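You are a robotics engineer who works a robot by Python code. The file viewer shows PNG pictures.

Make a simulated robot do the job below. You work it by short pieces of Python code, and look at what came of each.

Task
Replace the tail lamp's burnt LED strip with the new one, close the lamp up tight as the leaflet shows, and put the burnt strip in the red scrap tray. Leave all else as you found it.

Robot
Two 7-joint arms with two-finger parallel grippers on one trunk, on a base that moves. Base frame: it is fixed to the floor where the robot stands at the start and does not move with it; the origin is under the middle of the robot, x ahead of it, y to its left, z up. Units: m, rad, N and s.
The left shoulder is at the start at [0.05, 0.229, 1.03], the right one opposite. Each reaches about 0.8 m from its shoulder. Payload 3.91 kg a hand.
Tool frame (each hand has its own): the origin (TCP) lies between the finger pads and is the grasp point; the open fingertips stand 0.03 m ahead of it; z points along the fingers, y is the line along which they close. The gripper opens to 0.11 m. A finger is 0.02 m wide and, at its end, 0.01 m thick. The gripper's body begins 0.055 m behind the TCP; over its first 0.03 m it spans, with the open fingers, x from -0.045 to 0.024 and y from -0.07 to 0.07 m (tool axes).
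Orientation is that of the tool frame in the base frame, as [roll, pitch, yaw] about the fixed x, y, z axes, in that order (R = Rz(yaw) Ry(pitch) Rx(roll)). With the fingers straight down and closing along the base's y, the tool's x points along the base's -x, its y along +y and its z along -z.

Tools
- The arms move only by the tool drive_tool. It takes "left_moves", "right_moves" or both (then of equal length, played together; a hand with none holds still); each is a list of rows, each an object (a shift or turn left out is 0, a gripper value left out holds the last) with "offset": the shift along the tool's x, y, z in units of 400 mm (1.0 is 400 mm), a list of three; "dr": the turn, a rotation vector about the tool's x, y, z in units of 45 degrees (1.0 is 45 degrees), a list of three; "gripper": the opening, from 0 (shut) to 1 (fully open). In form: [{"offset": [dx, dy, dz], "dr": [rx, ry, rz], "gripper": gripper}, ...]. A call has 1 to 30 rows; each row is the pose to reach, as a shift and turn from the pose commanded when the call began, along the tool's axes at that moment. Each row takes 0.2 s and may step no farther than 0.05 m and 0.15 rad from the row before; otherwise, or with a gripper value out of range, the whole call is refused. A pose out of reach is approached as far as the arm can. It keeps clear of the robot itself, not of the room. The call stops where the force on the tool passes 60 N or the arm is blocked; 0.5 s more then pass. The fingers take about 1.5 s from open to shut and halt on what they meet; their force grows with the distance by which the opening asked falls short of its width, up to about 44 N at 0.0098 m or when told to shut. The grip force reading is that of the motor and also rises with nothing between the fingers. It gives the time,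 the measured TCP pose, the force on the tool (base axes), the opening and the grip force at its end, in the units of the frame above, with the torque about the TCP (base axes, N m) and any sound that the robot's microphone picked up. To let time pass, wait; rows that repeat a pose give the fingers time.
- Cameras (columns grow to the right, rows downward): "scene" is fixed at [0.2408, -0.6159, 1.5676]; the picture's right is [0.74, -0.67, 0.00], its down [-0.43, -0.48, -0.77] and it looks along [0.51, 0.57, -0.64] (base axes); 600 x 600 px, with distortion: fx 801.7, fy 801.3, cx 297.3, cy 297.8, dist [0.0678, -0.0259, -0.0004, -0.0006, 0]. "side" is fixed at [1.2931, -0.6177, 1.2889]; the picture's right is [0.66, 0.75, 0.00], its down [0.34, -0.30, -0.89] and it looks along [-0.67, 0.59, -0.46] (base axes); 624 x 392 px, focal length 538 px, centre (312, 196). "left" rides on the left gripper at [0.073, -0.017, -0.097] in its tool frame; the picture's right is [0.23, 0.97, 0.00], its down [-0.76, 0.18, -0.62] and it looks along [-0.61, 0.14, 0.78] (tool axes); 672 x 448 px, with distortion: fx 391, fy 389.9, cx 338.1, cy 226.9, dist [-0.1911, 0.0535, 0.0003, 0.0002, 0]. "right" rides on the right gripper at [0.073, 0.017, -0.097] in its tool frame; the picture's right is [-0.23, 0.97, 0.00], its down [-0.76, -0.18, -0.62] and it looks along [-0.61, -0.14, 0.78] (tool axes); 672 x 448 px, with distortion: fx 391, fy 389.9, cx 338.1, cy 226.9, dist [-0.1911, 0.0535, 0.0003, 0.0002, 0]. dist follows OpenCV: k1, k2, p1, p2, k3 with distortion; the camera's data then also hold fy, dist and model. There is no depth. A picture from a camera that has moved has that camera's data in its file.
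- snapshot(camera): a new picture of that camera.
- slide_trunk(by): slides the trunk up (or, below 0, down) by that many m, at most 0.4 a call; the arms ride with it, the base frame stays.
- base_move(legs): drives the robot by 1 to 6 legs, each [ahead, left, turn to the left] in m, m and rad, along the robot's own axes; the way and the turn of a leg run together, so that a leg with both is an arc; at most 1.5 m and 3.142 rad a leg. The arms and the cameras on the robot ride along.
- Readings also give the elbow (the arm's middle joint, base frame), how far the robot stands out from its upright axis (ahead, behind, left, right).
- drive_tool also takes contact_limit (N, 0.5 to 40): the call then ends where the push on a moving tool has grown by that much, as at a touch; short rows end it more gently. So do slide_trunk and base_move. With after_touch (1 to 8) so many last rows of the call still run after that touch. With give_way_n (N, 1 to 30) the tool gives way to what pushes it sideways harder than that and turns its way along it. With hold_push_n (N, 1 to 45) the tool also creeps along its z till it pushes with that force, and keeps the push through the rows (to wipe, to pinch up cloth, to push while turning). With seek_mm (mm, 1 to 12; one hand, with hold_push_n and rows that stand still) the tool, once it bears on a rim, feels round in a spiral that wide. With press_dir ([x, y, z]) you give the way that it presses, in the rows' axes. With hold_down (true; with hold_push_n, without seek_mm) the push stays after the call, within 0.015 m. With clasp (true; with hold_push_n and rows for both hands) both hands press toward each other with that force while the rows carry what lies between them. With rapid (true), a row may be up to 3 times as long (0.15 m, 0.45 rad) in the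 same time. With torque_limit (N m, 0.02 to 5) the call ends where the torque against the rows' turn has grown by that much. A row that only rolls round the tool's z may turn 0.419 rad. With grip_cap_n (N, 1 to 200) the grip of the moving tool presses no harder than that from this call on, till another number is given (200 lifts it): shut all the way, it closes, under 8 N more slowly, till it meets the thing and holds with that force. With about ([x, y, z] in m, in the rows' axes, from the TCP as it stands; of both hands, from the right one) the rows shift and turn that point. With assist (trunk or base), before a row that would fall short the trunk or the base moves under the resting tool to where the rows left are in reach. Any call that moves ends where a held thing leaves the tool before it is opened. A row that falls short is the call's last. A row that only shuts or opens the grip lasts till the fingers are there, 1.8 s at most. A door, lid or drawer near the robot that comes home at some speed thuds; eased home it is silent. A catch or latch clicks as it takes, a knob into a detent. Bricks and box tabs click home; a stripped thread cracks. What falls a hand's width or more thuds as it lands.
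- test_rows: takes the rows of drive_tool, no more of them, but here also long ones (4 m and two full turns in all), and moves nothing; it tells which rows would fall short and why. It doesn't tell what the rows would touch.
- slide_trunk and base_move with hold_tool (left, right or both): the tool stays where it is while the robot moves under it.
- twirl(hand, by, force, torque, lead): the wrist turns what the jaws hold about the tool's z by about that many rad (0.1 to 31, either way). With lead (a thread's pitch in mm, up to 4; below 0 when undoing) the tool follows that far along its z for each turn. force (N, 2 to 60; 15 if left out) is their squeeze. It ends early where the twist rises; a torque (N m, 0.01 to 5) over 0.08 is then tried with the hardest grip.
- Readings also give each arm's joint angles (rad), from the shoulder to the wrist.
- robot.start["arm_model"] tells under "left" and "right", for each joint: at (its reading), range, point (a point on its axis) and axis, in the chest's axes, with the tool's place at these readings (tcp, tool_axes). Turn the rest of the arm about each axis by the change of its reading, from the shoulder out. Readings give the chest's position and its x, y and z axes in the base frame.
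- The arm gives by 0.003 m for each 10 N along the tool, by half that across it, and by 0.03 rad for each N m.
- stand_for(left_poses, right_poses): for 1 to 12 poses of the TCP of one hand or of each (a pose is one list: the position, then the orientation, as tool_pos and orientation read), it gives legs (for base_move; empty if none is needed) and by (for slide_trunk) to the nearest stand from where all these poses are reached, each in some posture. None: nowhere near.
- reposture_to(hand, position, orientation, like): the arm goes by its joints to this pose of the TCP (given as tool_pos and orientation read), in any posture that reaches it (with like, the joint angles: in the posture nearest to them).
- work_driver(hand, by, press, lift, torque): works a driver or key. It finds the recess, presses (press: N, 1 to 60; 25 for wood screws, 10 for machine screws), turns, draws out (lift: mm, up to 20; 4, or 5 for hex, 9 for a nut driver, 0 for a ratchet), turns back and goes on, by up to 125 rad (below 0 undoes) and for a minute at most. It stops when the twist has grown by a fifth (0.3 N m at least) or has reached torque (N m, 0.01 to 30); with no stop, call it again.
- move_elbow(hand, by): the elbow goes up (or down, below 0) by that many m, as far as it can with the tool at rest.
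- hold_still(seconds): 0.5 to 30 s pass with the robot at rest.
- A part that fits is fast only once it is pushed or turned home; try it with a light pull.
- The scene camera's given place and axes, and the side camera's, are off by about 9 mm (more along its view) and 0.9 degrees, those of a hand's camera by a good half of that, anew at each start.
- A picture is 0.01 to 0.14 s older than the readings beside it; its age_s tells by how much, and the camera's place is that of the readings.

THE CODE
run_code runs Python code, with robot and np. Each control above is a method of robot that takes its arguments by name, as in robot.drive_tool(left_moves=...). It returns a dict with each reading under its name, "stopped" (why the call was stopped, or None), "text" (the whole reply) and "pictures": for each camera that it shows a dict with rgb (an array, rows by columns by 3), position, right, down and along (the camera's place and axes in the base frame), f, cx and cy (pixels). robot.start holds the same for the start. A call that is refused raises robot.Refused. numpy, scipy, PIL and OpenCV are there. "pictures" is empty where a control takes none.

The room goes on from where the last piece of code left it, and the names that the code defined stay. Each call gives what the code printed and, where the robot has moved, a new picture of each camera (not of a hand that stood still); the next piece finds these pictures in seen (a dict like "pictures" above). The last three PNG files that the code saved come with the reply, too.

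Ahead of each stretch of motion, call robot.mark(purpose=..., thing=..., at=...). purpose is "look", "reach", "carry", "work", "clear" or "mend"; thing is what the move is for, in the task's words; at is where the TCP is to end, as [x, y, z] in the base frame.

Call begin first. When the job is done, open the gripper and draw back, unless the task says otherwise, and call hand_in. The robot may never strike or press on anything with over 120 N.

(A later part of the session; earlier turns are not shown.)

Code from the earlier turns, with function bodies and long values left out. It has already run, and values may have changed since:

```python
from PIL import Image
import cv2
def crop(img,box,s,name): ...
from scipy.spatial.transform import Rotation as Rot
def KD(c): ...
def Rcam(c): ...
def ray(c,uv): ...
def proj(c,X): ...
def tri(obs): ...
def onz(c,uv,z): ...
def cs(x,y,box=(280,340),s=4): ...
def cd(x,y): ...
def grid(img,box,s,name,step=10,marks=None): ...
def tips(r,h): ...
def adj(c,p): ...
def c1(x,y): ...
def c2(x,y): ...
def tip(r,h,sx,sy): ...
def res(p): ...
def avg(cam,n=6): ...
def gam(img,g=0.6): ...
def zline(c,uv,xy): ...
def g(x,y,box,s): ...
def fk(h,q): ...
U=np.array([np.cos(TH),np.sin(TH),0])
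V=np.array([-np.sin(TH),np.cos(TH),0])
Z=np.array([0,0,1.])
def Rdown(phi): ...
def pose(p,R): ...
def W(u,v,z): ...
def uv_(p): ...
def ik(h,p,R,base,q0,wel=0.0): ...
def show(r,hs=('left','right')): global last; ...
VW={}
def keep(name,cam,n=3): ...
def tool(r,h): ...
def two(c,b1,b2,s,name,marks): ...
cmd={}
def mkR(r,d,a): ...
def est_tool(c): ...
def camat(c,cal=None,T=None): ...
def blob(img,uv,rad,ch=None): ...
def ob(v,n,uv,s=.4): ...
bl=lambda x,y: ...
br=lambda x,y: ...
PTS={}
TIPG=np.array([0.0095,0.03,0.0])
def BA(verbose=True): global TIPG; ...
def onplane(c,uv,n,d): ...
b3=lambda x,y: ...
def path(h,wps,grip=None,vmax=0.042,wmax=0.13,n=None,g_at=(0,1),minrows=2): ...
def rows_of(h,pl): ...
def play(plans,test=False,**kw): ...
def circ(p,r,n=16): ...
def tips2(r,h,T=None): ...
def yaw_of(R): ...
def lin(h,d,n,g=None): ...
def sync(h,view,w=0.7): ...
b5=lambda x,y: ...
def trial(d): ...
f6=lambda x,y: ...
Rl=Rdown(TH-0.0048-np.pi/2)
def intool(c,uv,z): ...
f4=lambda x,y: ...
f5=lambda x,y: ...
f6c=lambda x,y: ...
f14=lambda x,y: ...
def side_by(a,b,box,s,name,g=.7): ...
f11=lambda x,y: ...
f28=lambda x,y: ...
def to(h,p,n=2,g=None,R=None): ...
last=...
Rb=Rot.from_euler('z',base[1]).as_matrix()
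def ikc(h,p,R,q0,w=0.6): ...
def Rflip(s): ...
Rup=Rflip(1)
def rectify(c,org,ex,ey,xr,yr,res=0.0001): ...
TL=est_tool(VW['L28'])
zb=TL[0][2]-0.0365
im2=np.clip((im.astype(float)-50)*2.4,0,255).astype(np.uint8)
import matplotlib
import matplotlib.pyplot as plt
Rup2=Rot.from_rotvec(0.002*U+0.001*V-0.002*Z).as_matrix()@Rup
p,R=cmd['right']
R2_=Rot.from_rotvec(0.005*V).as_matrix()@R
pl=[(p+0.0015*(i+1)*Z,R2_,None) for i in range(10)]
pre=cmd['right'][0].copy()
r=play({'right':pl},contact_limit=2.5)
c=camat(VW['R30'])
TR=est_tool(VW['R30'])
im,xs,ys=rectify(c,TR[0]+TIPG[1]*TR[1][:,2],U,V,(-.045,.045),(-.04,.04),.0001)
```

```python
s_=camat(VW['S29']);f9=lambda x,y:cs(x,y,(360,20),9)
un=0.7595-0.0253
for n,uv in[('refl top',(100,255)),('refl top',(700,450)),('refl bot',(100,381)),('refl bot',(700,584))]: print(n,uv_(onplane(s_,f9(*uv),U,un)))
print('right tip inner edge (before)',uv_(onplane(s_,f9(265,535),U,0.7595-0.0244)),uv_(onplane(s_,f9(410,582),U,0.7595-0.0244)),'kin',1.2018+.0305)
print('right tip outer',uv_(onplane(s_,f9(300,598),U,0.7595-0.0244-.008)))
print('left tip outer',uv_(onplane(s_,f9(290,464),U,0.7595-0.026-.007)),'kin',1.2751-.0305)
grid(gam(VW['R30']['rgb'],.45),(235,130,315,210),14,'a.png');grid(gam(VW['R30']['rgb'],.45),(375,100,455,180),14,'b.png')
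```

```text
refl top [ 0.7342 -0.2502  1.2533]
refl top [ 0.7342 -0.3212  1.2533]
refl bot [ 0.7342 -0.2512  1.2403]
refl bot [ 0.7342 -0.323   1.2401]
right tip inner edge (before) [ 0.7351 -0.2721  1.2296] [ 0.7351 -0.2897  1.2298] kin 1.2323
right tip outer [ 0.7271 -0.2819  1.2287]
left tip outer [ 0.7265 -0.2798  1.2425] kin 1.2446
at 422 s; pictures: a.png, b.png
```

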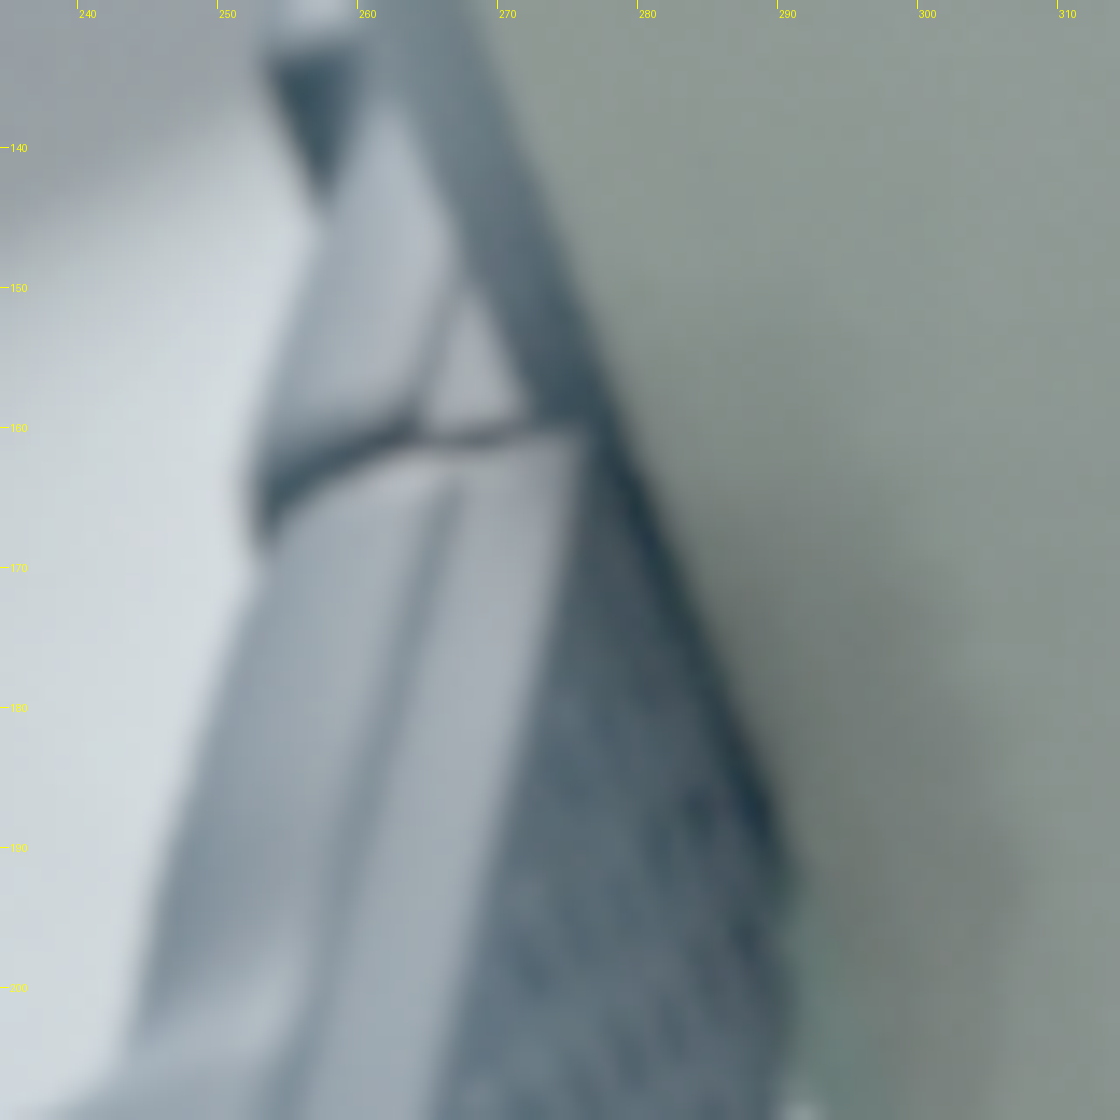

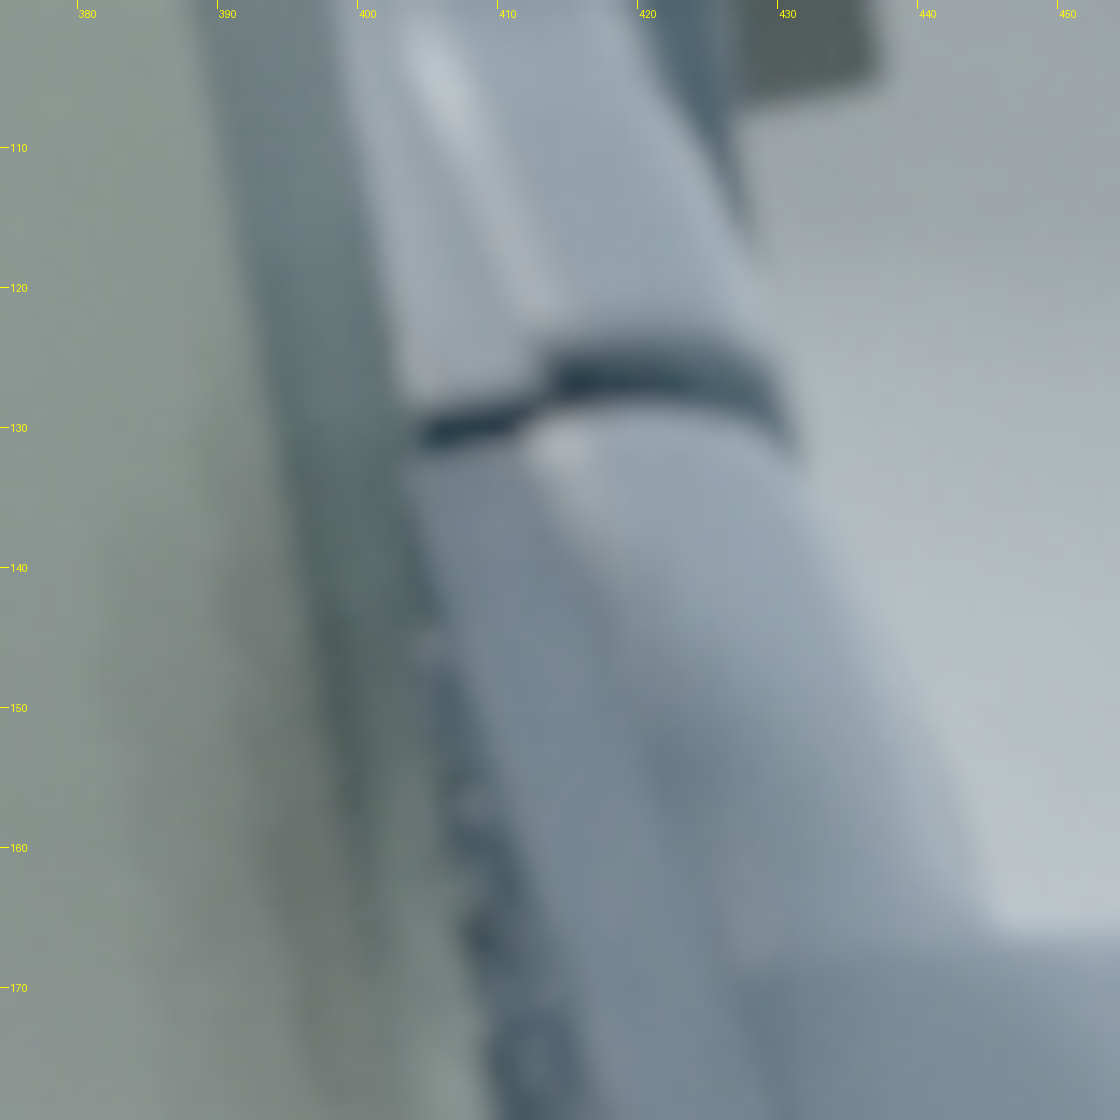

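```python
cmd['right']=(np.r_[pre[:2],1.2122],R2_)
r=play({'right':[(cmd['right'][0],R2_,0.0)]},grip_cap_n=35);show(r,('left',))
keep('R31','right')
c=camat(VW['R31']);TR=est_tool(VW['R31'])
im,xs,ys=rectify(c,TR[0]+TIPG[1]*TR[1][:,2],U,V,(-.045,.045),(-.04,.04),.0001)
Image.fromarray(np.clip((im.astype(float)-20)*2.2,0,255).astype(np.uint8)[::-1]).save('a.png')
```

```text
t 423.1 stopped None
right uvz [ 0.7591 -0.2809  1.213 ] rot [-3.1396 -0.0098  0.0094] w 0.0432 g 33.9 F [-0.7 -0.1  0.3] T [-0.   -0.02  0.  ] q [0.48, 0.236, -0.785, 1.798, 0.541, 1.192, -2.482]
right joints allow a turn about the tool's z of: [5.934, -0.873] | robot x, y, heading: [0.3938, -0.1574, 0.176] | chest position: [0.3955, -0.1594, 1.191] | stops so far: 1
right cmd [ 0.7596 -0.281   1.2122]
t 423.1 stopped None
left uvz [ 0.7593 -0.2811  1.2749] rot [ 0.009   0.0016 -0.0063] w 0.051 g 26.8 F [-0.   0.5 -0.7] T [0.   0.03 0.02] q [2.168, -0.042, -1.449, 1.159, 2.101, -1.878, -0.281]
right joints allow a turn about the tool's z of: [5.934, -0.873] | robot x, y, heading: [0.3938, -0.1574, 0.176] | chest position: [0.3955, -0.1594, 1.191] | stops so far: 1
at 423 s; pictures: scene, right, side, a.png
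```

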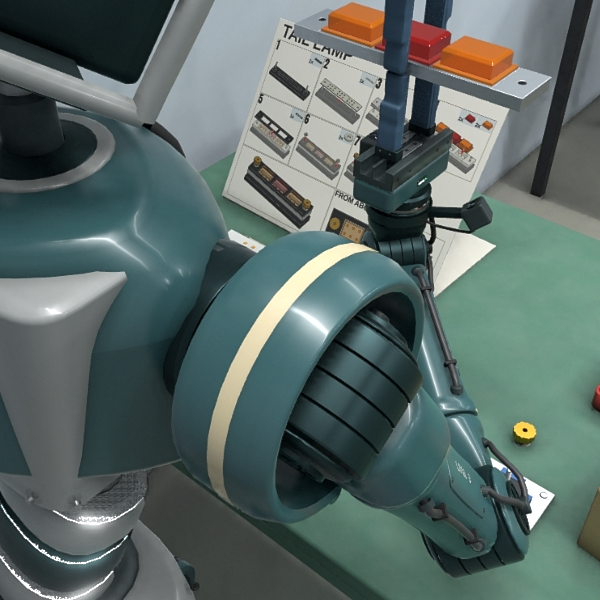

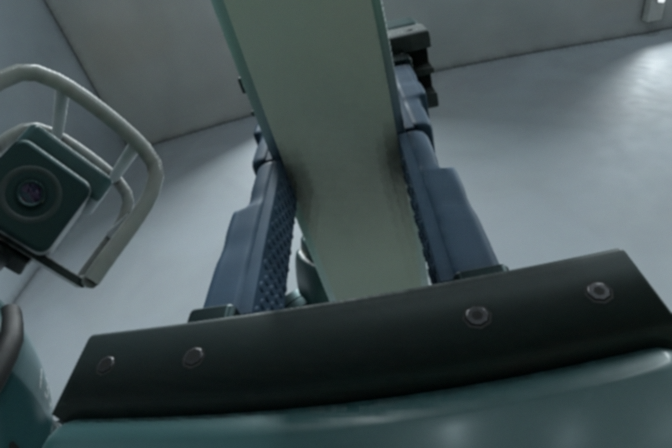

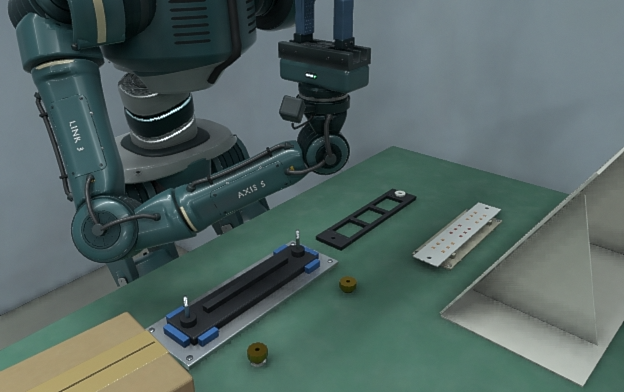

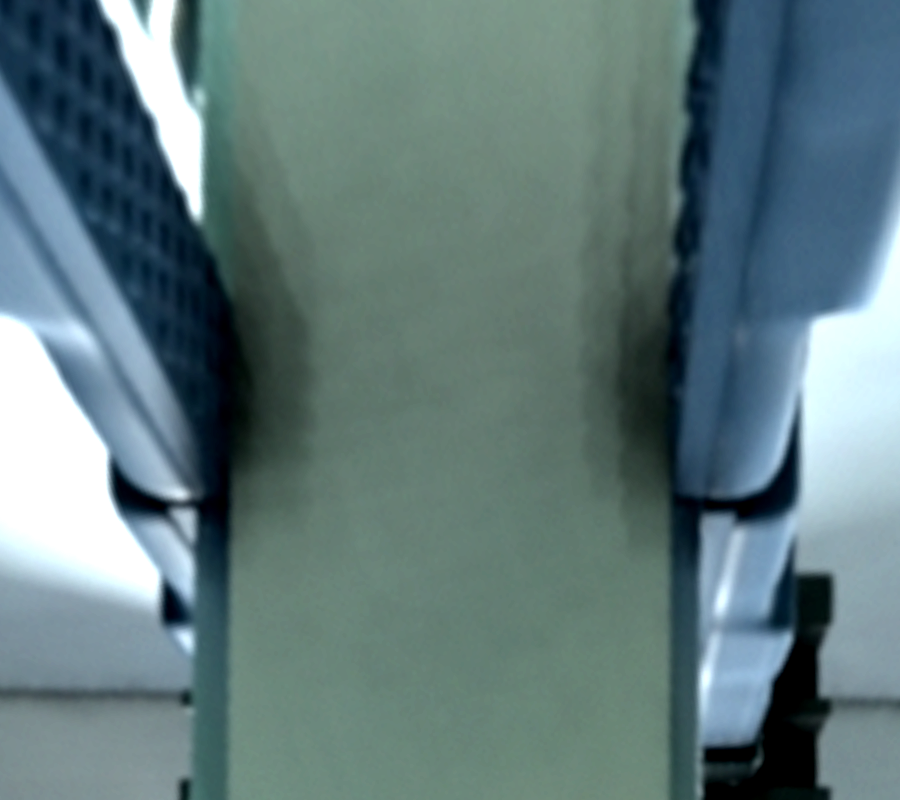

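```python
robot.mark(purpose='work',thing='burnt LED strip',at=list(map(float,cmd['right'][0]-0.03*Z)))
pl=lin('right',-0.008*Z,4);p=pl[-1][0];pl+=[(p-0.0044*(i+1)*Z,R2_,None) for i in range(5)]
r=play({'right':pl},contact_limit=14);show(r,('left',))
keep('R32','right');keep('S32','scene');keep('L32','left');keep('D32','side')
grid(gam(VW['S32']['rgb'],.8),(280,0,570,170),4.5,'b.png',step=20)
```

```text
t 425.3 stopped None
right uvz [ 0.7596 -0.2805  1.1827] rot [-3.1406 -0.0098  0.0094] w 0.0432 g 33.3 F [-0.1  0.2  0.4] T [ 0.03 -0.   -0.02] q [0.445, 0.237, -0.801, 1.738, 0.504, 1.274, -2.454]
right joints allow a turn about the tool's z of: [5.934, -0.873] | robot x, y, heading: [0.3938, -0.1574, 0.176] | chest position: [0.3956, -0.1594, 1.191] | stops so far: 1
right cmd [ 0.7596 -0.281   1.1822]
t 425.3 stopped None
left uvz [ 0.7593 -0.2811  1.2749] rot [ 0.009   0.0016 -0.0063] w 0.051 g 26.8 F [-0.5 -0.1 -1.2] T [0.02 0.03 0.02] q [2.168, -0.042, -1.449, 1.159, 2.101, -1.878, -0.281]
right joints allow a turn about the tool's z of: [5.934, -0.873] | robot x, y, heading: [0.3938, -0.1574, 0.176] | chest position: [0.3956, -0.1594, 1.191] | stops so far: 1
at 425 s; pictures: scene, right, side, b.png
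```

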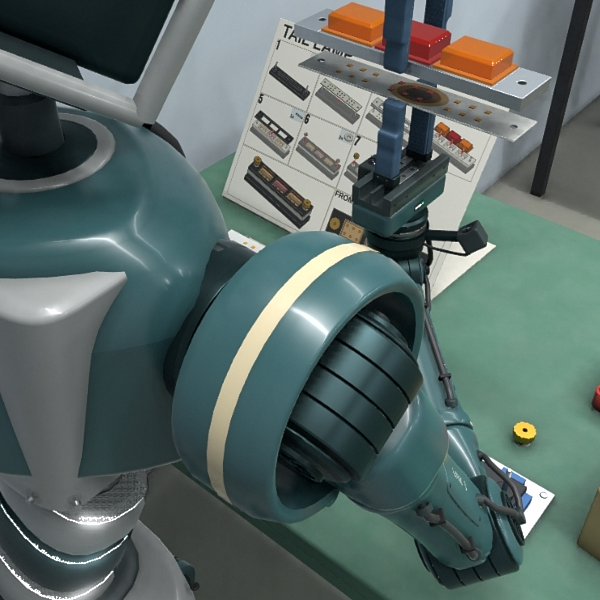

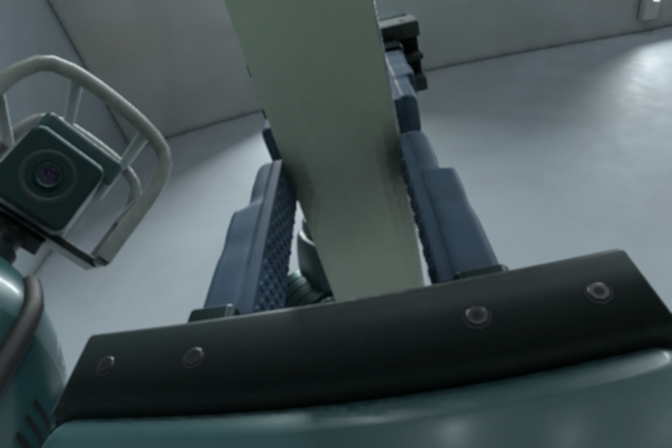

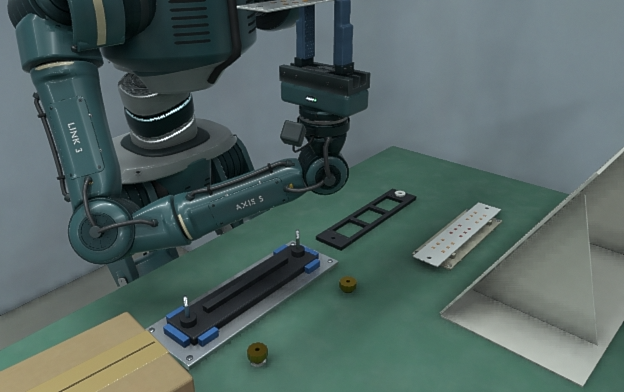

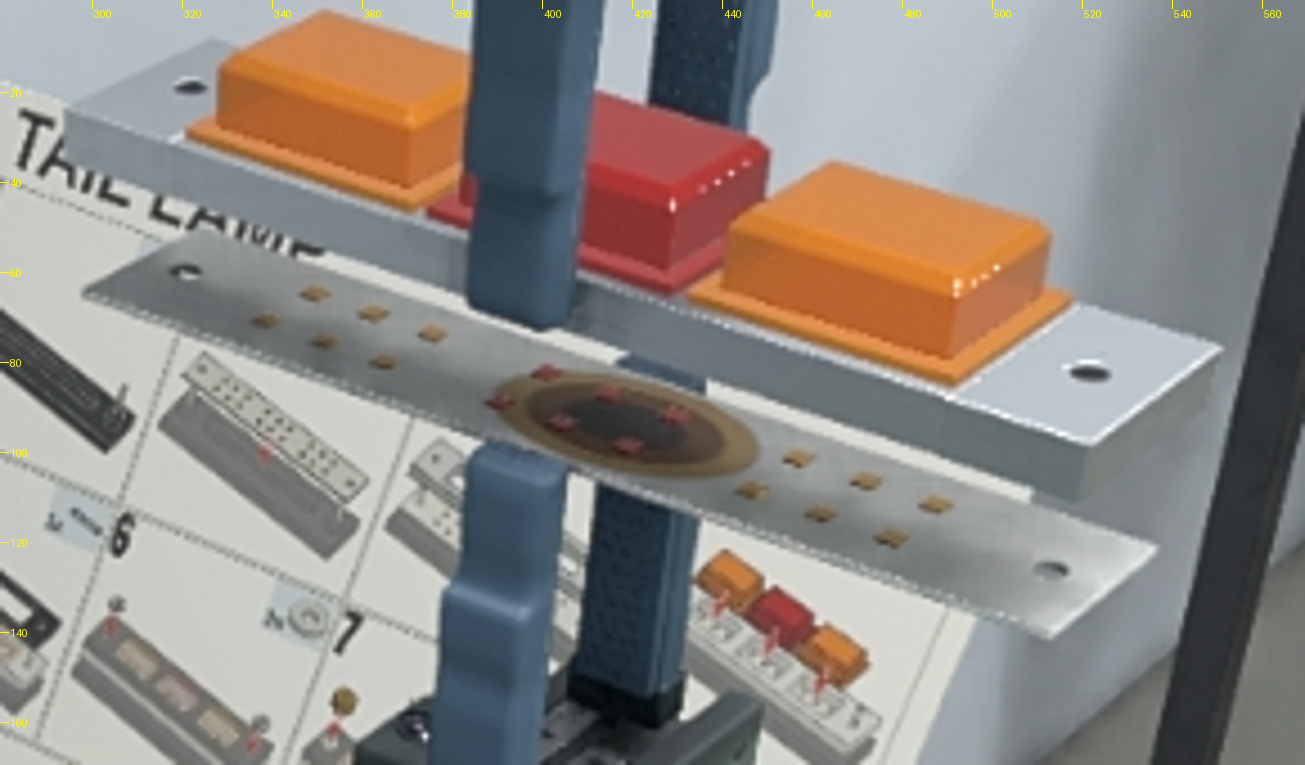

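```python
ims=[]
for v,zz in(('R1',.825),('R27',.825),('L27',.825)):
    im,xs,ys=rectify(camat(VW[v]),W(0,0,zz),U,V,(.82,1.04),(-.84,-.46),.0005);im=np.ascontiguousarray(im[::-1])
    for u in np.arange(.84,1.04,.02): x=int((u-.82)/.0005);cv2.line(im,(x,0),(x,10),(255,255,0));cv2.putText(im,'%.2f'%u,(x-14,24),0,.35,(255,255,0))
    for vv in np.arange(-.82,-.46,.02): y=int((-.46-vv)/.0005);cv2.line(im,(0,y),(10,y),(255,255,0));cv2.putText(im,'%.2f'%vv,(12,y+4),0,.35,(255,255,0))
    ims.append(im)
Image.fromarray(np.hstack(ims)).save('a.png')
```

```text
at 425 s; pictures: a.png
```

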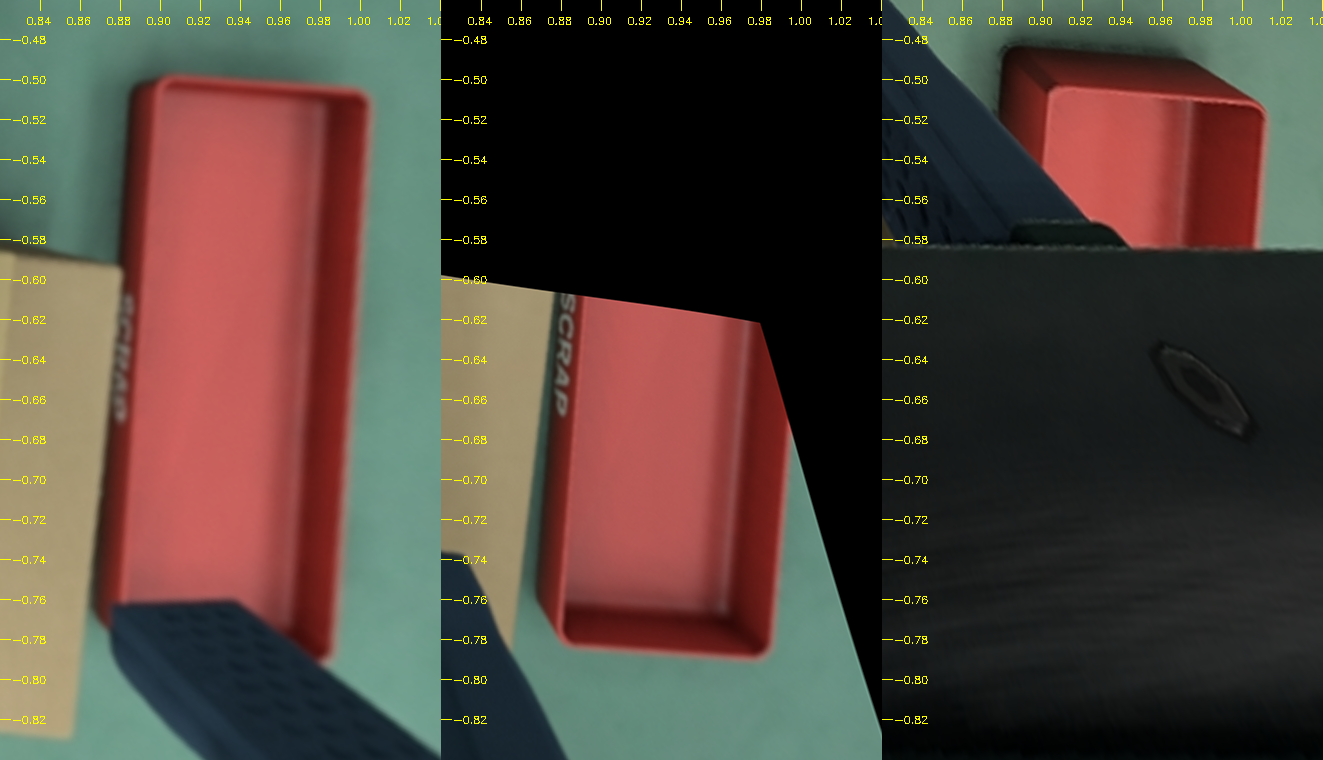

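```python
Rtr=Rot.from_rotvec(-0.061*Z).as_matrix()@Rl
def Rf2(s,yaw): return Rot.from_rotvec(yaw*Z).as_matrix()@Rflip(s)
Lp=path('left',[(W(.73,-.06,1.255),None),(W(.70,.11,1.13),None),(W(.69,.14,1.0),None)],vmax=.032)
Rp=path('right',[(W(.765,-.33,1.125),Rf2(.75,0)),(W(.785,-.42,1.085),Rf2(.5,-.02)),(W(.85,-.54,1.045),Rf2(.25,-.045)),(W(.925,-.63,.985),Rf2(.04,-.061))],wmax=.14)
Rp=[(cmd['right'][0],cmd['right'][1],None)]*2+Rp
print(len(Lp),len(Rp))
play({'left':Lp,'right':Rp},test=True)
for i in range(0,len(Rp),2):
    p,R,_=Rp[i];l=Lp[min(i,len(Lp)-1)][0];t=p+.03*R[:,2];print(i,'ends',uv_(t+.12*R[:,0]),uv_(t-.12*R[:,0]),'wrist',uv_(p-.19*R[:,2]),'refl end',uv_(l-0.037*Z-.122*V))
trial({'left':[(W(.69,.14,1.0),Rl)]*6,'right':[(W(.765,-.33,1.125),Rf2(.75,0)),(W(.785,-.42,1.085),Rf2(.5,-.02)),(W(.925,-.63,.985),Rf2(.04,-.061)),(W(.938,-.643,.835),Rf2(.03,-.061)),(W(.8595,-.068,.92),Rf2(.02,0)),(W(.8595,-.068,.837),Rf2(.02,0))]})
```

```text
21 26
every row is in reach
0 ends [ 0.7601 -0.4011  1.212 ] [ 0.7594 -0.1611  1.2124] wrist [ 0.7585 -0.2806  0.9922] refl end [ 0.7591 -0.3945  1.238 ]
2 ends [ 0.7602 -0.4013  1.2132] [ 0.7594 -0.1614  1.2055] wrist [ 0.7586 -0.2884  0.9895] refl end [ 0.7525 -0.3417  1.2365]
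4 ends [ 0.7611 -0.4014  1.2214] [ 0.7598 -0.1702  1.1568] wrist [ 0.7602 -0.345   0.9772] refl end [ 0.7445 -0.2817  1.2319]
6 ends [ 0.7632 -0.3986  1.2283] [ 0.7619 -0.1936  1.1035] wrist [ 0.7627 -0.4105  0.978 ] refl end [ 0.7361 -0.222   1.2245]
8 ends [ 0.766  -0.3928  1.2312] [ 0.7649 -0.2293  1.0555] wrist [ 0.7654 -0.4721  0.9934] refl end [ 0.727  -0.163   1.2133]
10 ends [ 0.7707 -0.3887  1.2286] [ 0.7701 -0.279   1.0152] wrist [ 0.7692 -0.5295  1.0213] refl end [ 0.7182 -0.1084  1.1884]
12 ends [ 0.7785 -0.3884  1.2184] [ 0.778  -0.3406  0.9833] wrist [ 0.7752 -0.5801  1.057 ] refl end [ 0.7099 -0.0599  1.153 ]
14 ends [ 0.7898 -0.3913  1.1988] [ 0.7882 -0.4089  0.9595] wrist [ 0.7842 -0.6194  1.0953] refl end [ 0.7021 -0.0201  1.1079]
16 ends [ 0.8108 -0.4025  1.1711] [ 0.8068 -0.4843  0.9455] wrist [ 0.8025 -0.6501  1.1334] refl end [0.6957 0.0034 1.0524]
18 ends [ 0.8384 -0.4212  1.1348] [ 0.8314 -0.5609  0.9398] wrist [ 0.8279 -0.6697  1.1656] refl end [0.6915 0.0162 0.9933]
20 ends [ 0.867  -0.4436  1.0886] [ 0.857  -0.6308  0.9388] wrist [ 0.8553 -0.6743  1.1855] refl end [0.69  0.018 0.963]
22 ends [ 0.8986 -0.4718  1.0324] [ 0.8854 -0.6925  0.939 ] wrist [ 0.8872 -0.6676  1.1883] refl end [0.69  0.018 0.963]
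24 ends [ 0.9286 -0.5026  0.9782] [ 0.9132 -0.739   0.94  ] wrist [ 0.9188 -0.6558  1.1763] refl end [0.69  0.018 0.963]
every row is in reach
--
at 425 s; pictures: scene, side
```

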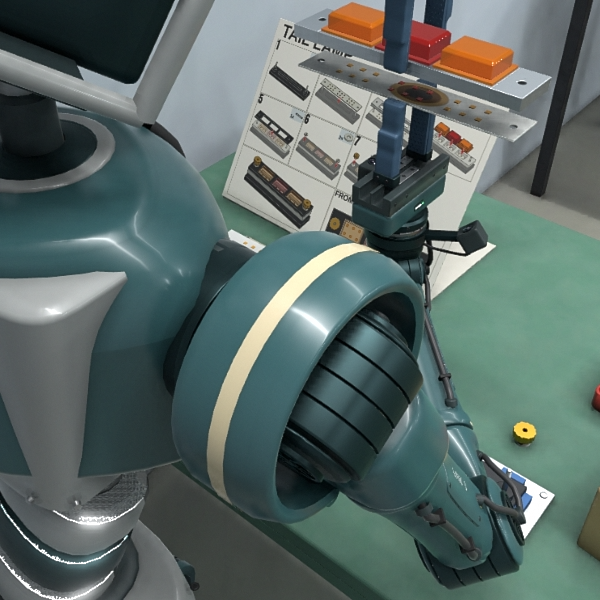

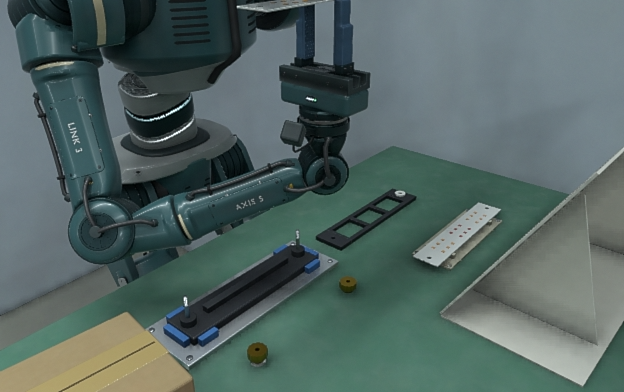

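```python
wall=[uv_(onz(camat(VW['L0']),uv,0)) for uv in[(488,3),(479,42)]];print(wall)
base=(np.array(last['chest position']),0.174)
q,e,m,el=ikc('left',W(.69,.14,1.0),Rl,np.array([1.4,1.4,-1.4,2.1,1.5,-1.6,-.8]));print(el)
assert min(w[1] for w in wall)>el[1]+0.12
robot.mark(purpose='carry',thing='burnt LED strip',at=list(map(float,W(.938,-.643,.835))))
r=play({'left':Lp,'right':Rp})
keep('R33','right');keep('L33','left');keep('D33','side');keep('S33','scene')
```

```text
[array([0.5253, 0.3738, 0.    ]), array([0.6268, 0.3746, 0.    ])]
[0.4503 0.3214 1.1867]
Traceback (most recent call last):
  File "code67", line 5, in <module>
    assert min(w[1] for w in wall)>el[1]+0.12
           ^^^^^^^^^^^^^^^^^^^^^^^^^^^^^^^^^^
AssertionError
at 425 s; pictures: none, as the robot has not moved
```

```python
shL=uv_(Rb@np.array([.05,.229,0])+base[0]);print(shL)
def worst(p):
    w=np.array(p)+[0,0,.19];d=w-shL;L=np.linalg.norm(d);a=(0.3107**2-0.3006**2+L*L)/(2*L);rr=np.sqrt(max(0.3107**2-a*a,0));n=d/L
    return shL[1]+a*n[1]+rr*np.sqrt(1-n[1]**2)
for p in[(.69,.14,1.0),(.70,.05,1.25),(.72,0.0,1.25),(.74,0.03,1.25),(.76,.05,1.22),(.72,-.03,1.25),(.6988,-.07,.83),(.70,-.07,.92)]: print(p,round(worst(p),3))
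```

```text
[0.4118 0.0132 1.191 ]
(0.69, 0.14, 1.0) 0.321
(0.7, 0.05, 1.25) 0.27
(0.72, 0.0, 1.25) 0.239
(0.74, 0.03, 1.25) 0.247
(0.76, 0.05, 1.22) 0.257
(0.72, -0.03, 1.25) 0.221
(0.6988, -0.07, 0.83) 0.214
(0.7, -0.07, 0.92) 0.222
at 425 s; pictures: none, as the robot has not moved
```

```python
Lp=path('left',[(W(.72,.01,1.275),None)],vmax=.032)
play({'left':Lp,'right':Rp},test=True)
trial({'left':[(W(.72,.01,1.275),Rl)]*6,'right':[(W(.765,-.33,1.125),Rf2(.75,0)),(W(.785,-.42,1.085),Rf2(.5,-.02)),(W(.925,-.63,.985),Rf2(.04,-.061)),(W(.938,-.643,.835),Rf2(.03,-.061)),(W(.8595,-.068,.90),Rf2(.02,0)),(W(.8595,-.068,.837),Rf2(.02,0))]})
robot.mark(purpose='carry',thing='burnt LED strip',at=list(map(float,W(.938,-.643,.835))))
r=play({'left':Lp,'right':Rp});print(uv_(np.array(r['left_elbow'])),uv_(np.array(r['right_elbow'])))
keep('R33','right');keep('L33','left');keep('D33','side');keep('S33','scene')
```

```text
every row is in reach
every row is in reach
--
t 430.9 stopped None
left uvz [0.7201 0.0104 1.277 ] rot [ 0.009   0.0016 -0.0063] w 0.051 g 26.7 F [-1.1 -0.1 -1.3] T [ 0.02 -0.    0.05] q [2.395, 0.841, -1.691, 1.784, 2.229, -1.932, -0.571]
right uvz [ 0.9263 -0.6291  0.9859] rot [ 0.1268 -0.0076 -0.0635] w 0.0432 g 33.9 F [ 0.2 -0.4  0.4] T [0.01 0.03 0.  ] q [1.403, 0.941, -1.323, 1.087, -1.587, 1.593, -1.349]
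left joints allow a turn about the tool's z of: [2.443, -3.84] | right joints allow a turn about the tool's z of: [4.363, -1.571] | robot x, y, heading: [0.3938, -0.1575, 0.176] | chest position: [0.395, -0.1598, 1.1897] | stops so far: 1
left cmd [0.72  0.01  1.275]
right cmd [ 0.925 -0.63   0.985]
[0.5584 0.2343 1.3541] [ 0.6216 -0.6797  1.1643]
at 431 s; pictures: scene, right, left, side
```

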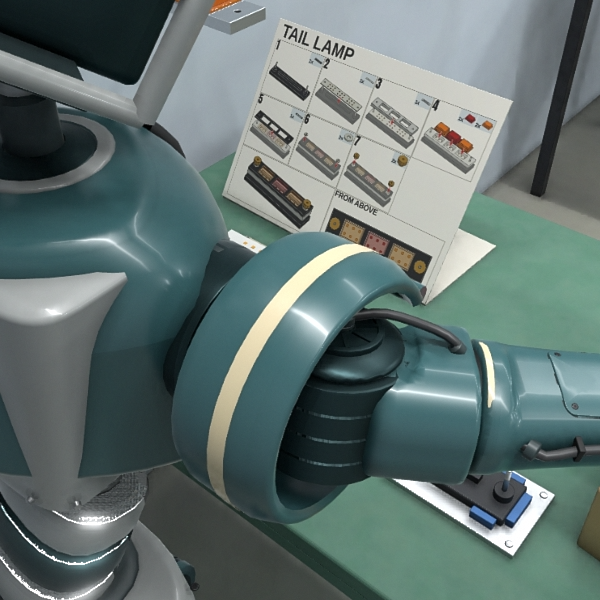

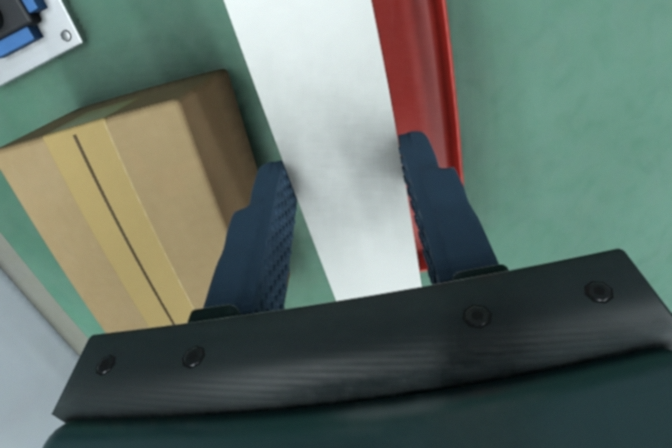

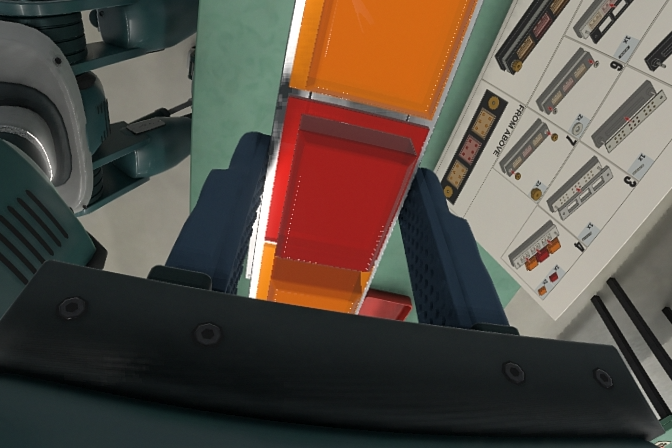

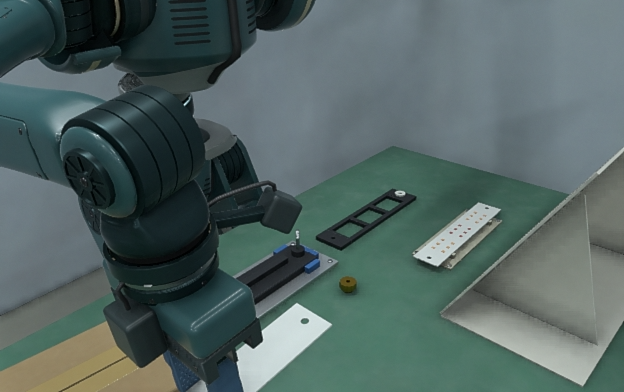

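```python
c=camat(VW['R33'])
pp=[uv_(onz(c,uv,.83)) for uv in[(443,2),(460,160)]];print(pp,uv_(onz(c,(424,271),.83)))
# far rim is 0.053 from the tray's middle line
mid=np.mean([p[0]-0.0525+0.066*(-.643-p[1]) for p in pp]);print(mid)
assert abs(mid-.938)<.008
ut=(mid+.938)/2
pl=path('right',[(W(ut-.001,-.641,.92),Rtr),(W(ut,-.643,.843),Rtr)],vmax=.028)
r=play({'right':pl})
r=play({'right':lin('right',-0.014*Z,7)},contact_limit=2.5)
keep('R34','right')
```

```text
[array([ 1.0013, -0.5838,  0.83  ]), array([ 0.9935, -0.6926,  0.83  ])] [ 0.9494 -0.7863  0.83  ]
0.9445538720631703
t 433.0 stopped None
right uvz [ 0.941  -0.6418  0.8424] rot [-0.002   0.0007 -0.0624] w 0.0432 g 34.3 F [-0.7  0.1  0.1] T [ 0.03  0.03 -0.02] q [1.204, 0.759, -1.4, 0.801, -1.703, 1.328, -1.45]
right joints allow a turn about the tool's z of: [4.363, -1.571] | robot x, y, heading: [0.3938, -0.1574, 0.176] | chest position: [0.395, -0.1598, 1.1897] | stops so far: 1
right cmd [ 0.9413 -0.643   0.843 ]
STOPPED: cmd from reading
t 434.9 stopped stopped in row 7 (right hand): the force on the tool changed by as much as was asked; the commanded pose now lies on the row's line, as far along as the tool got
right uvz [ 0.9412 -0.6417  0.835 ] rot [-0.002  -0.0005 -0.0624] w 0.0432 g 34.0 F [-0.2 -0.1  0.5] T [ 0.02 -0.02  0.01] q [1.19, 0.747, -1.4, 0.777, -1.703, 1.311, -1.463]
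right joints allow a turn about the tool's z of: [4.363, -1.396] | robot x, y, heading: [0.3939, -0.1574, 0.176] | chest position: [0.3948, -0.1598, 1.1897] | stops so far: 1 | stopped in row 7 (right hand): the force on the tool changed by as much as was asked; the commanded pose now lies on the row's line, as far along as the tool got
right cmd [ 0.9412 -0.6417  0.835 ]
at 435 s; pictures: scene, right, side
```

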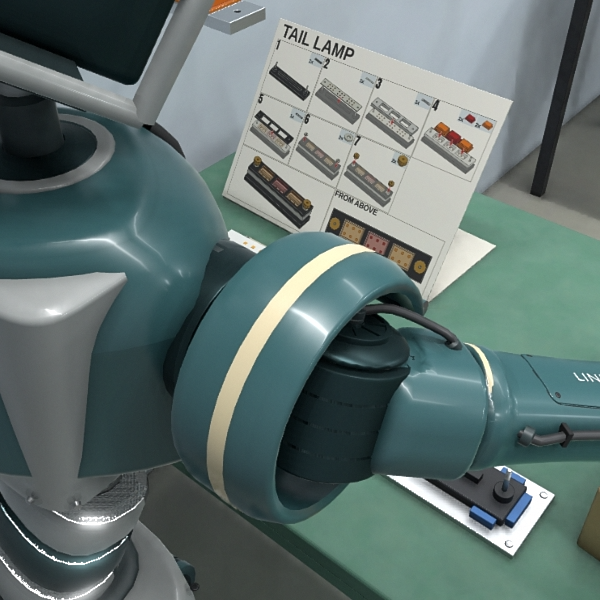

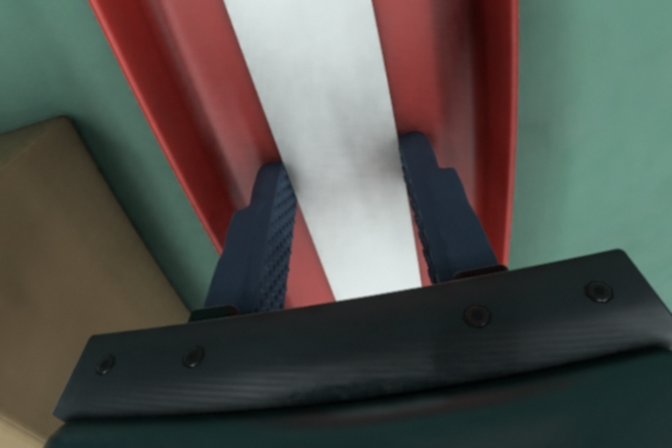

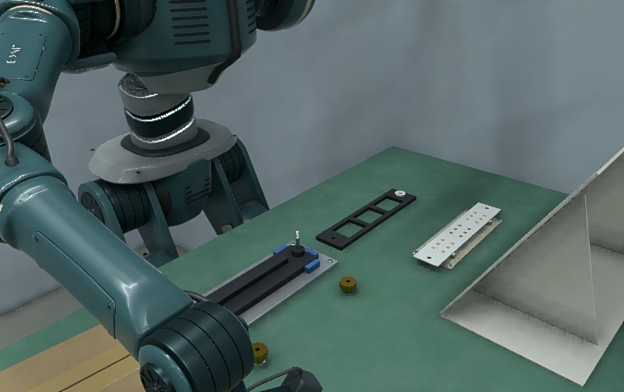

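```python
cmd['right']=(W(.9413,-.6425,.8352),Rtr.copy())
robot.mark(purpose='clear',thing='burnt LED strip',at=list(map(float,W(.90,-.50,.97))))
r=play({'right':[(cmd['right'][0],Rtr,0.054/0.11)]})
pl=path('right',[(W(.9413,-.64,.895),None),(W(.93,-.60,.95),None),(W(.885,-.48,.975),Rl)],grip=0.058,g_at=(.5,1),vmax=.038)
r=play({'right':pl})
keep('R35','right');keep('D35','side');keep('S35','scene')
```

```text
t 435.4 stopped None
right uvz [ 0.9412 -0.6417  0.8349] rot [-0.002  -0.0005 -0.0624] w 0.0542 g 0.1 F [0.2 0.1 0.5] T [-0.02  0.   -0.01] q [1.19, 0.747, -1.4, 0.777, -1.703, 1.311, -1.461]
right joints allow a turn about the tool's z of: [4.363, -1.396] | robot x, y, heading: [0.3938, -0.1574, 0.176] | chest position: [0.3949, -0.1598, 1.1897] | stops so far: 1
right cmd [ 0.9413 -0.6425  0.8352]
t 437.6 stopped None
right uvz [ 0.8832 -0.4817  0.9735] rot [-0.005  -0.0026 -0.0043] w 0.0582 g 0.0 F [0.3 0.2 0. ] T [ 0.02 -0.03  0.01] q [1.37, 0.853, -1.365, 1.555, -1.709, 1.621, -0.859]
right joints allow a turn about the tool's z of: [3.84, -2.094] | robot x, y, heading: [0.3938, -0.1574, 0.176] | chest position: [0.3949, -0.1597, 1.1897] | stops so far: 1
right cmd [ 0.885 -0.48   0.975]
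at 438 s; pictures: scene, right, side
```

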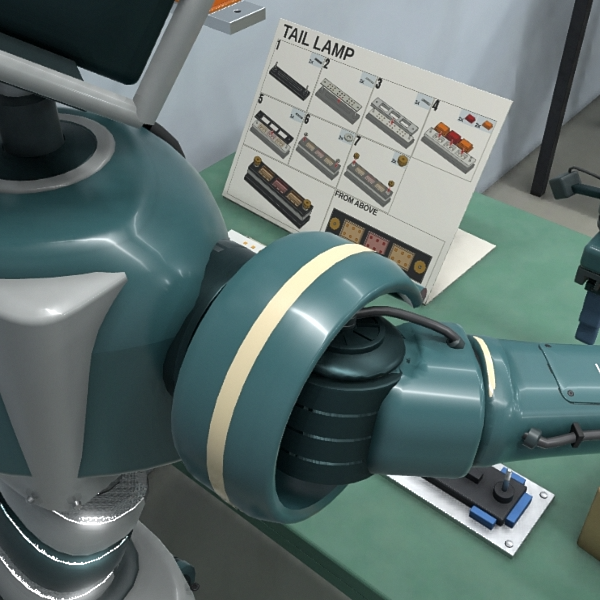

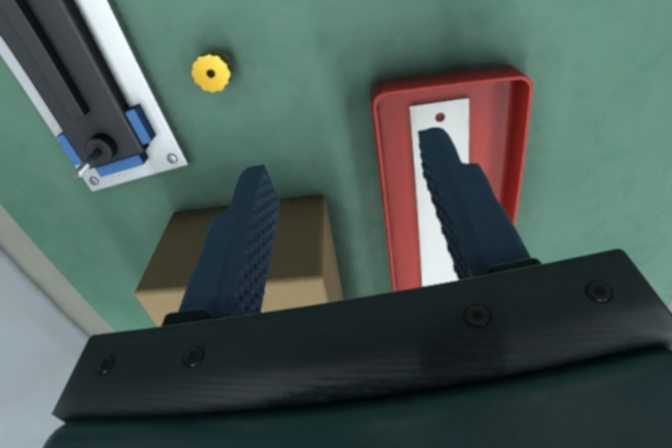

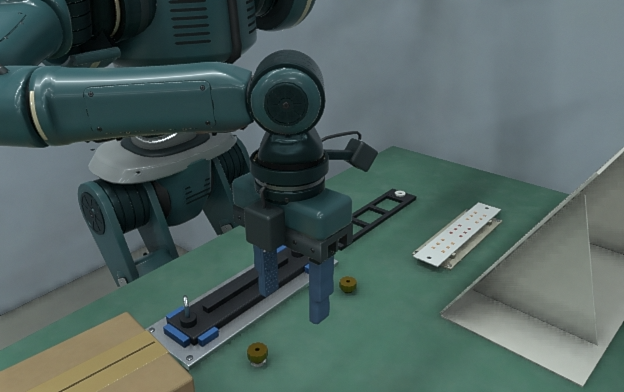

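```python
L1c=camat(VW['L1']);Sc=camat(VW['S0']);Dc=camat(VW['D0'])
print('rack corner',[ (uv_(x),e) for x,e in [tri([(L1c,bl(1041,232)),(Sc,c1(113,253))]),tri([(L1c,bl(127,255)),(Dc,c2(455,708))])]])
for uv in[(345,32),(275,252),(928,242),(830,430)]: print('post',uv_(onz(L1c,bl(*uv),.812)))
gp=W(.8594,-.068,.8385)
robot.mark(purpose='reach',thing='new LED strip',at=list(map(float,gp)))
cmd['right']=(cmd['right'][0]+0.5*(est_tool(VW['R35'])[0]-cmd['right'][0]),cmd['right'][1])
pl=path('right',[(W(.862,-.30,.95),None),(W(.8594,-.11,.905),None),(W(.8594,-.068,.872),None)],vmax=.04)
play({'right':pl},test=True)
r=play({'right':pl});print(uv_(np.array(r['right_elbow'])))
keep('R36','right');keep('D36','side');keep('S36','scene')
```

```text
rack corner [(array([0.8256, 0.0733, 0.8024]), [array([0., 0.]), array([0., 0.])]), (array([ 0.894 , -0.1269,  0.8026]), [array([-0.1, -0.2]), array([ 0.1, -0. ])])]
post [ 0.8353 -0.0971  0.812 ]
post [ 0.8828 -0.097   0.812 ]
post [0.8362 0.0421 0.812 ]
post [0.8839 0.0414 0.812 ]
every row is in reach
t 440.6 stopped None
right uvz [ 0.86   -0.0683  0.8717] rot [-0.003  -0.0016 -0.0044] w 0.0582 g 0.0 F [ 0.   0.9 -0.4] T [-0.02  0.    0.  ] q [1.271, -0.351, -1.522, 0.649, -1.868, 1.44, -0.531]
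right joints allow a turn about the tool's z of: [3.491, -2.443] | robot x, y, heading: [0.3938, -0.1575, 0.176] | chest position: [0.3949, -0.1599, 1.1897] | stops so far: 1
right cmd [ 0.8594 -0.068   0.872 ]
[ 0.6897 -0.316   1.1055]
at 441 s; pictures: scene, right, side
```

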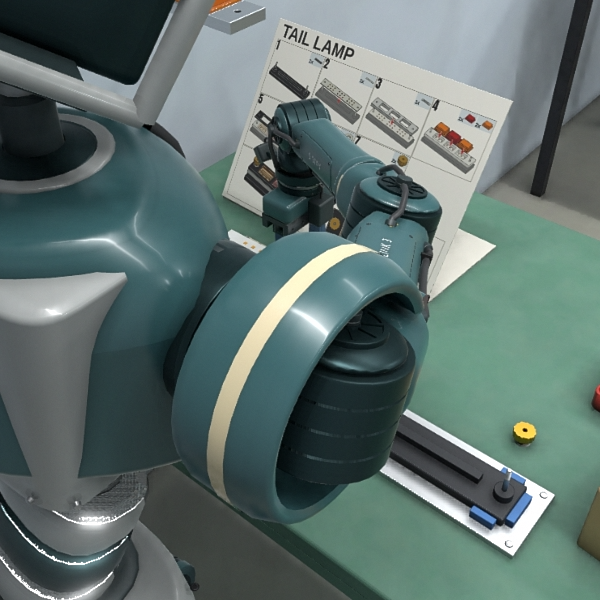

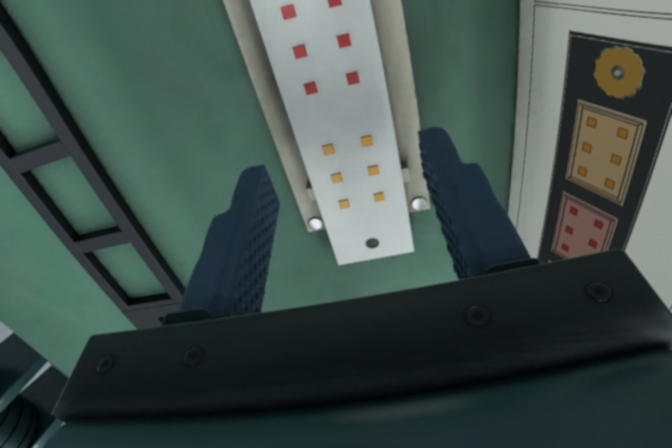

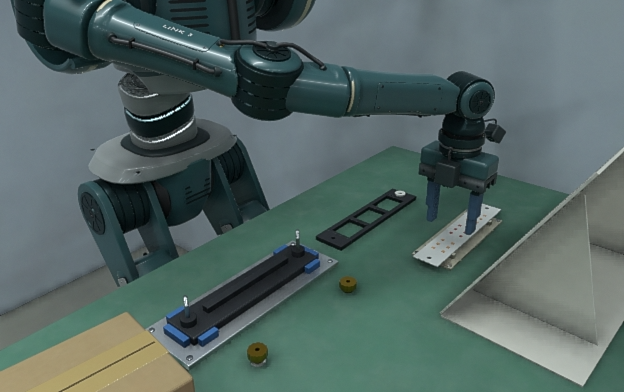

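```python
def add_leds(v,idx,hole=True,rad=11):
    c=camat(VW[v])
    for row in'nf':
        for i in idx:
            pp=proj(c,PTS[f'led{row}{i}'])
            if pp[1]>rad+3: ob(v,f'led{row}{i}',blob(VW[v]['rgb'],pp,rad*(1.05 if i<6 else .85),2),.4)
    if hole: ob(v,'holeR',blob(VW[v]['rgb'],proj(c,PTS['holeR']),10),.3)
add_leds('R36',range(3,9),rad=12)
ob('R35','nutRt',blob(VW['R35']['rgb'],(211,73.5),7),.3);ob('R35','screw farR',(172.5,158.5),.8)
BA()
T=VW['R36']['Tf'];print(uv_(T[0]),uv_(PTS['holeR']),uv_(PTS['holeL']),T[1].T@(PTS['holeR']-T[0]),T[1].T@(PTS['holeL']-T[0]))
```

```text
S0 rms 0.16 []
D0 rms 0.2 [('holeL', array([0. , 0.7]))]
L1 rms 0.1 []
R2 rms 0.51 []
R1 rms 1.74 [('screw farR', array([1.6, 2.2]))]
R3 rms 0.35 [('nutR', array([ 0.5, -0. ]))]
L11 rms 0.08 []
S11 rms 0.06 []
D11 rms 0.04 []
R10 rms 0.07 []
R36 rms 0.16 []
R35 rms 0.99 []
tip R1 right 1 -1 [-0.5592 -1.4811]
tip L11 left 1 1 [-1.4006 -0.1601]
tip R4 right 1 -1 [-0.1574 -1.5391]
tip R4 right -1 -1 [ 0.693  -1.5578]
cost 71.94268623288994 tip [0.0096 0.0305 0.0007]
scene [ 0.0011  0.0084  0.0043 -0.011  -0.0004 -0.0033]
side [-0.0018 -0.0016  0.0026  0.0034 -0.0039  0.0052]
left [ 0.0003 -0.0003  0.0005  0.0015  0.0025 -0.0024]
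right [-0.0023  0.0016 -0.004  -0.0019  0.0005  0.0028]
[ 0.8586 -0.068   0.8728] [ 0.8594 -0.1347  0.8123] [0.8603 0.0808 0.8127] [-0.0666  0.001   0.0606] [0.1489 0.0007 0.0598]
at 441 s; pictures: none, as the robot has not moved
```

```python
pl=path('right',[(cmd['right'][0]+0.0008*U-0.0345*Z,None)],vmax=.012,grip=0.054)
pl+=[(pl[-1][0],pl[-1][1],0.0)]
r=play({'right':pl},grip_cap_n=30)
keep('R37','right');keep('D37','side')
robot.mark(purpose='carry',thing='new LED strip',at=list(map(float,W(.6983,-.417,.857))))
r=play({'right':lin('right',0.016*Z,4)},contact_limit=5)
keep('R38','right');keep('D38','side')
side_by(VW['D37']['rgb'],VW['D38']['rgb'],(400,180,515,280),6,'a.png')
```

```text
t 442.7 stopped None
right uvz [ 0.8602 -0.068   0.8362] rot [-0.005  -0.0006 -0.0044] w 0.0428 g 25.9 F [ 0.1 -1.   1. ] T [ 0.03 -0.03  0.03] q [1.213, -0.41, -1.548, 0.501, -1.88, 1.368, -0.604]
right joints allow a turn about the tool's z of: [3.491, -2.269] | robot x, y, heading: [0.3938, -0.1575, 0.176] | chest position: [0.3948, -0.1599, 1.1898] | stops so far: 1
right cmd [ 0.8602 -0.068   0.8375]
t 443.9 stopped None
right uvz [ 0.8587 -0.067   0.8524] rot [-0.005  -0.0006 -0.0044] w 0.0428 g 25.9 F [-0.3  0.7 -0.8] T [-0.02 -0.01  0.05] q [1.241, -0.387, -1.539, 0.562, -1.871, 1.4, -0.574]
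right joints allow a turn about the tool's z of: [3.491, -2.443] | robot x, y, heading: [0.3938, -0.1574, 0.176] | chest position: [0.3949, -0.1598, 1.1897] | stops so far: 1
right cmd [ 0.8602 -0.068   0.8535]
at 444 s; pictures: scene, right, side, a.png
```

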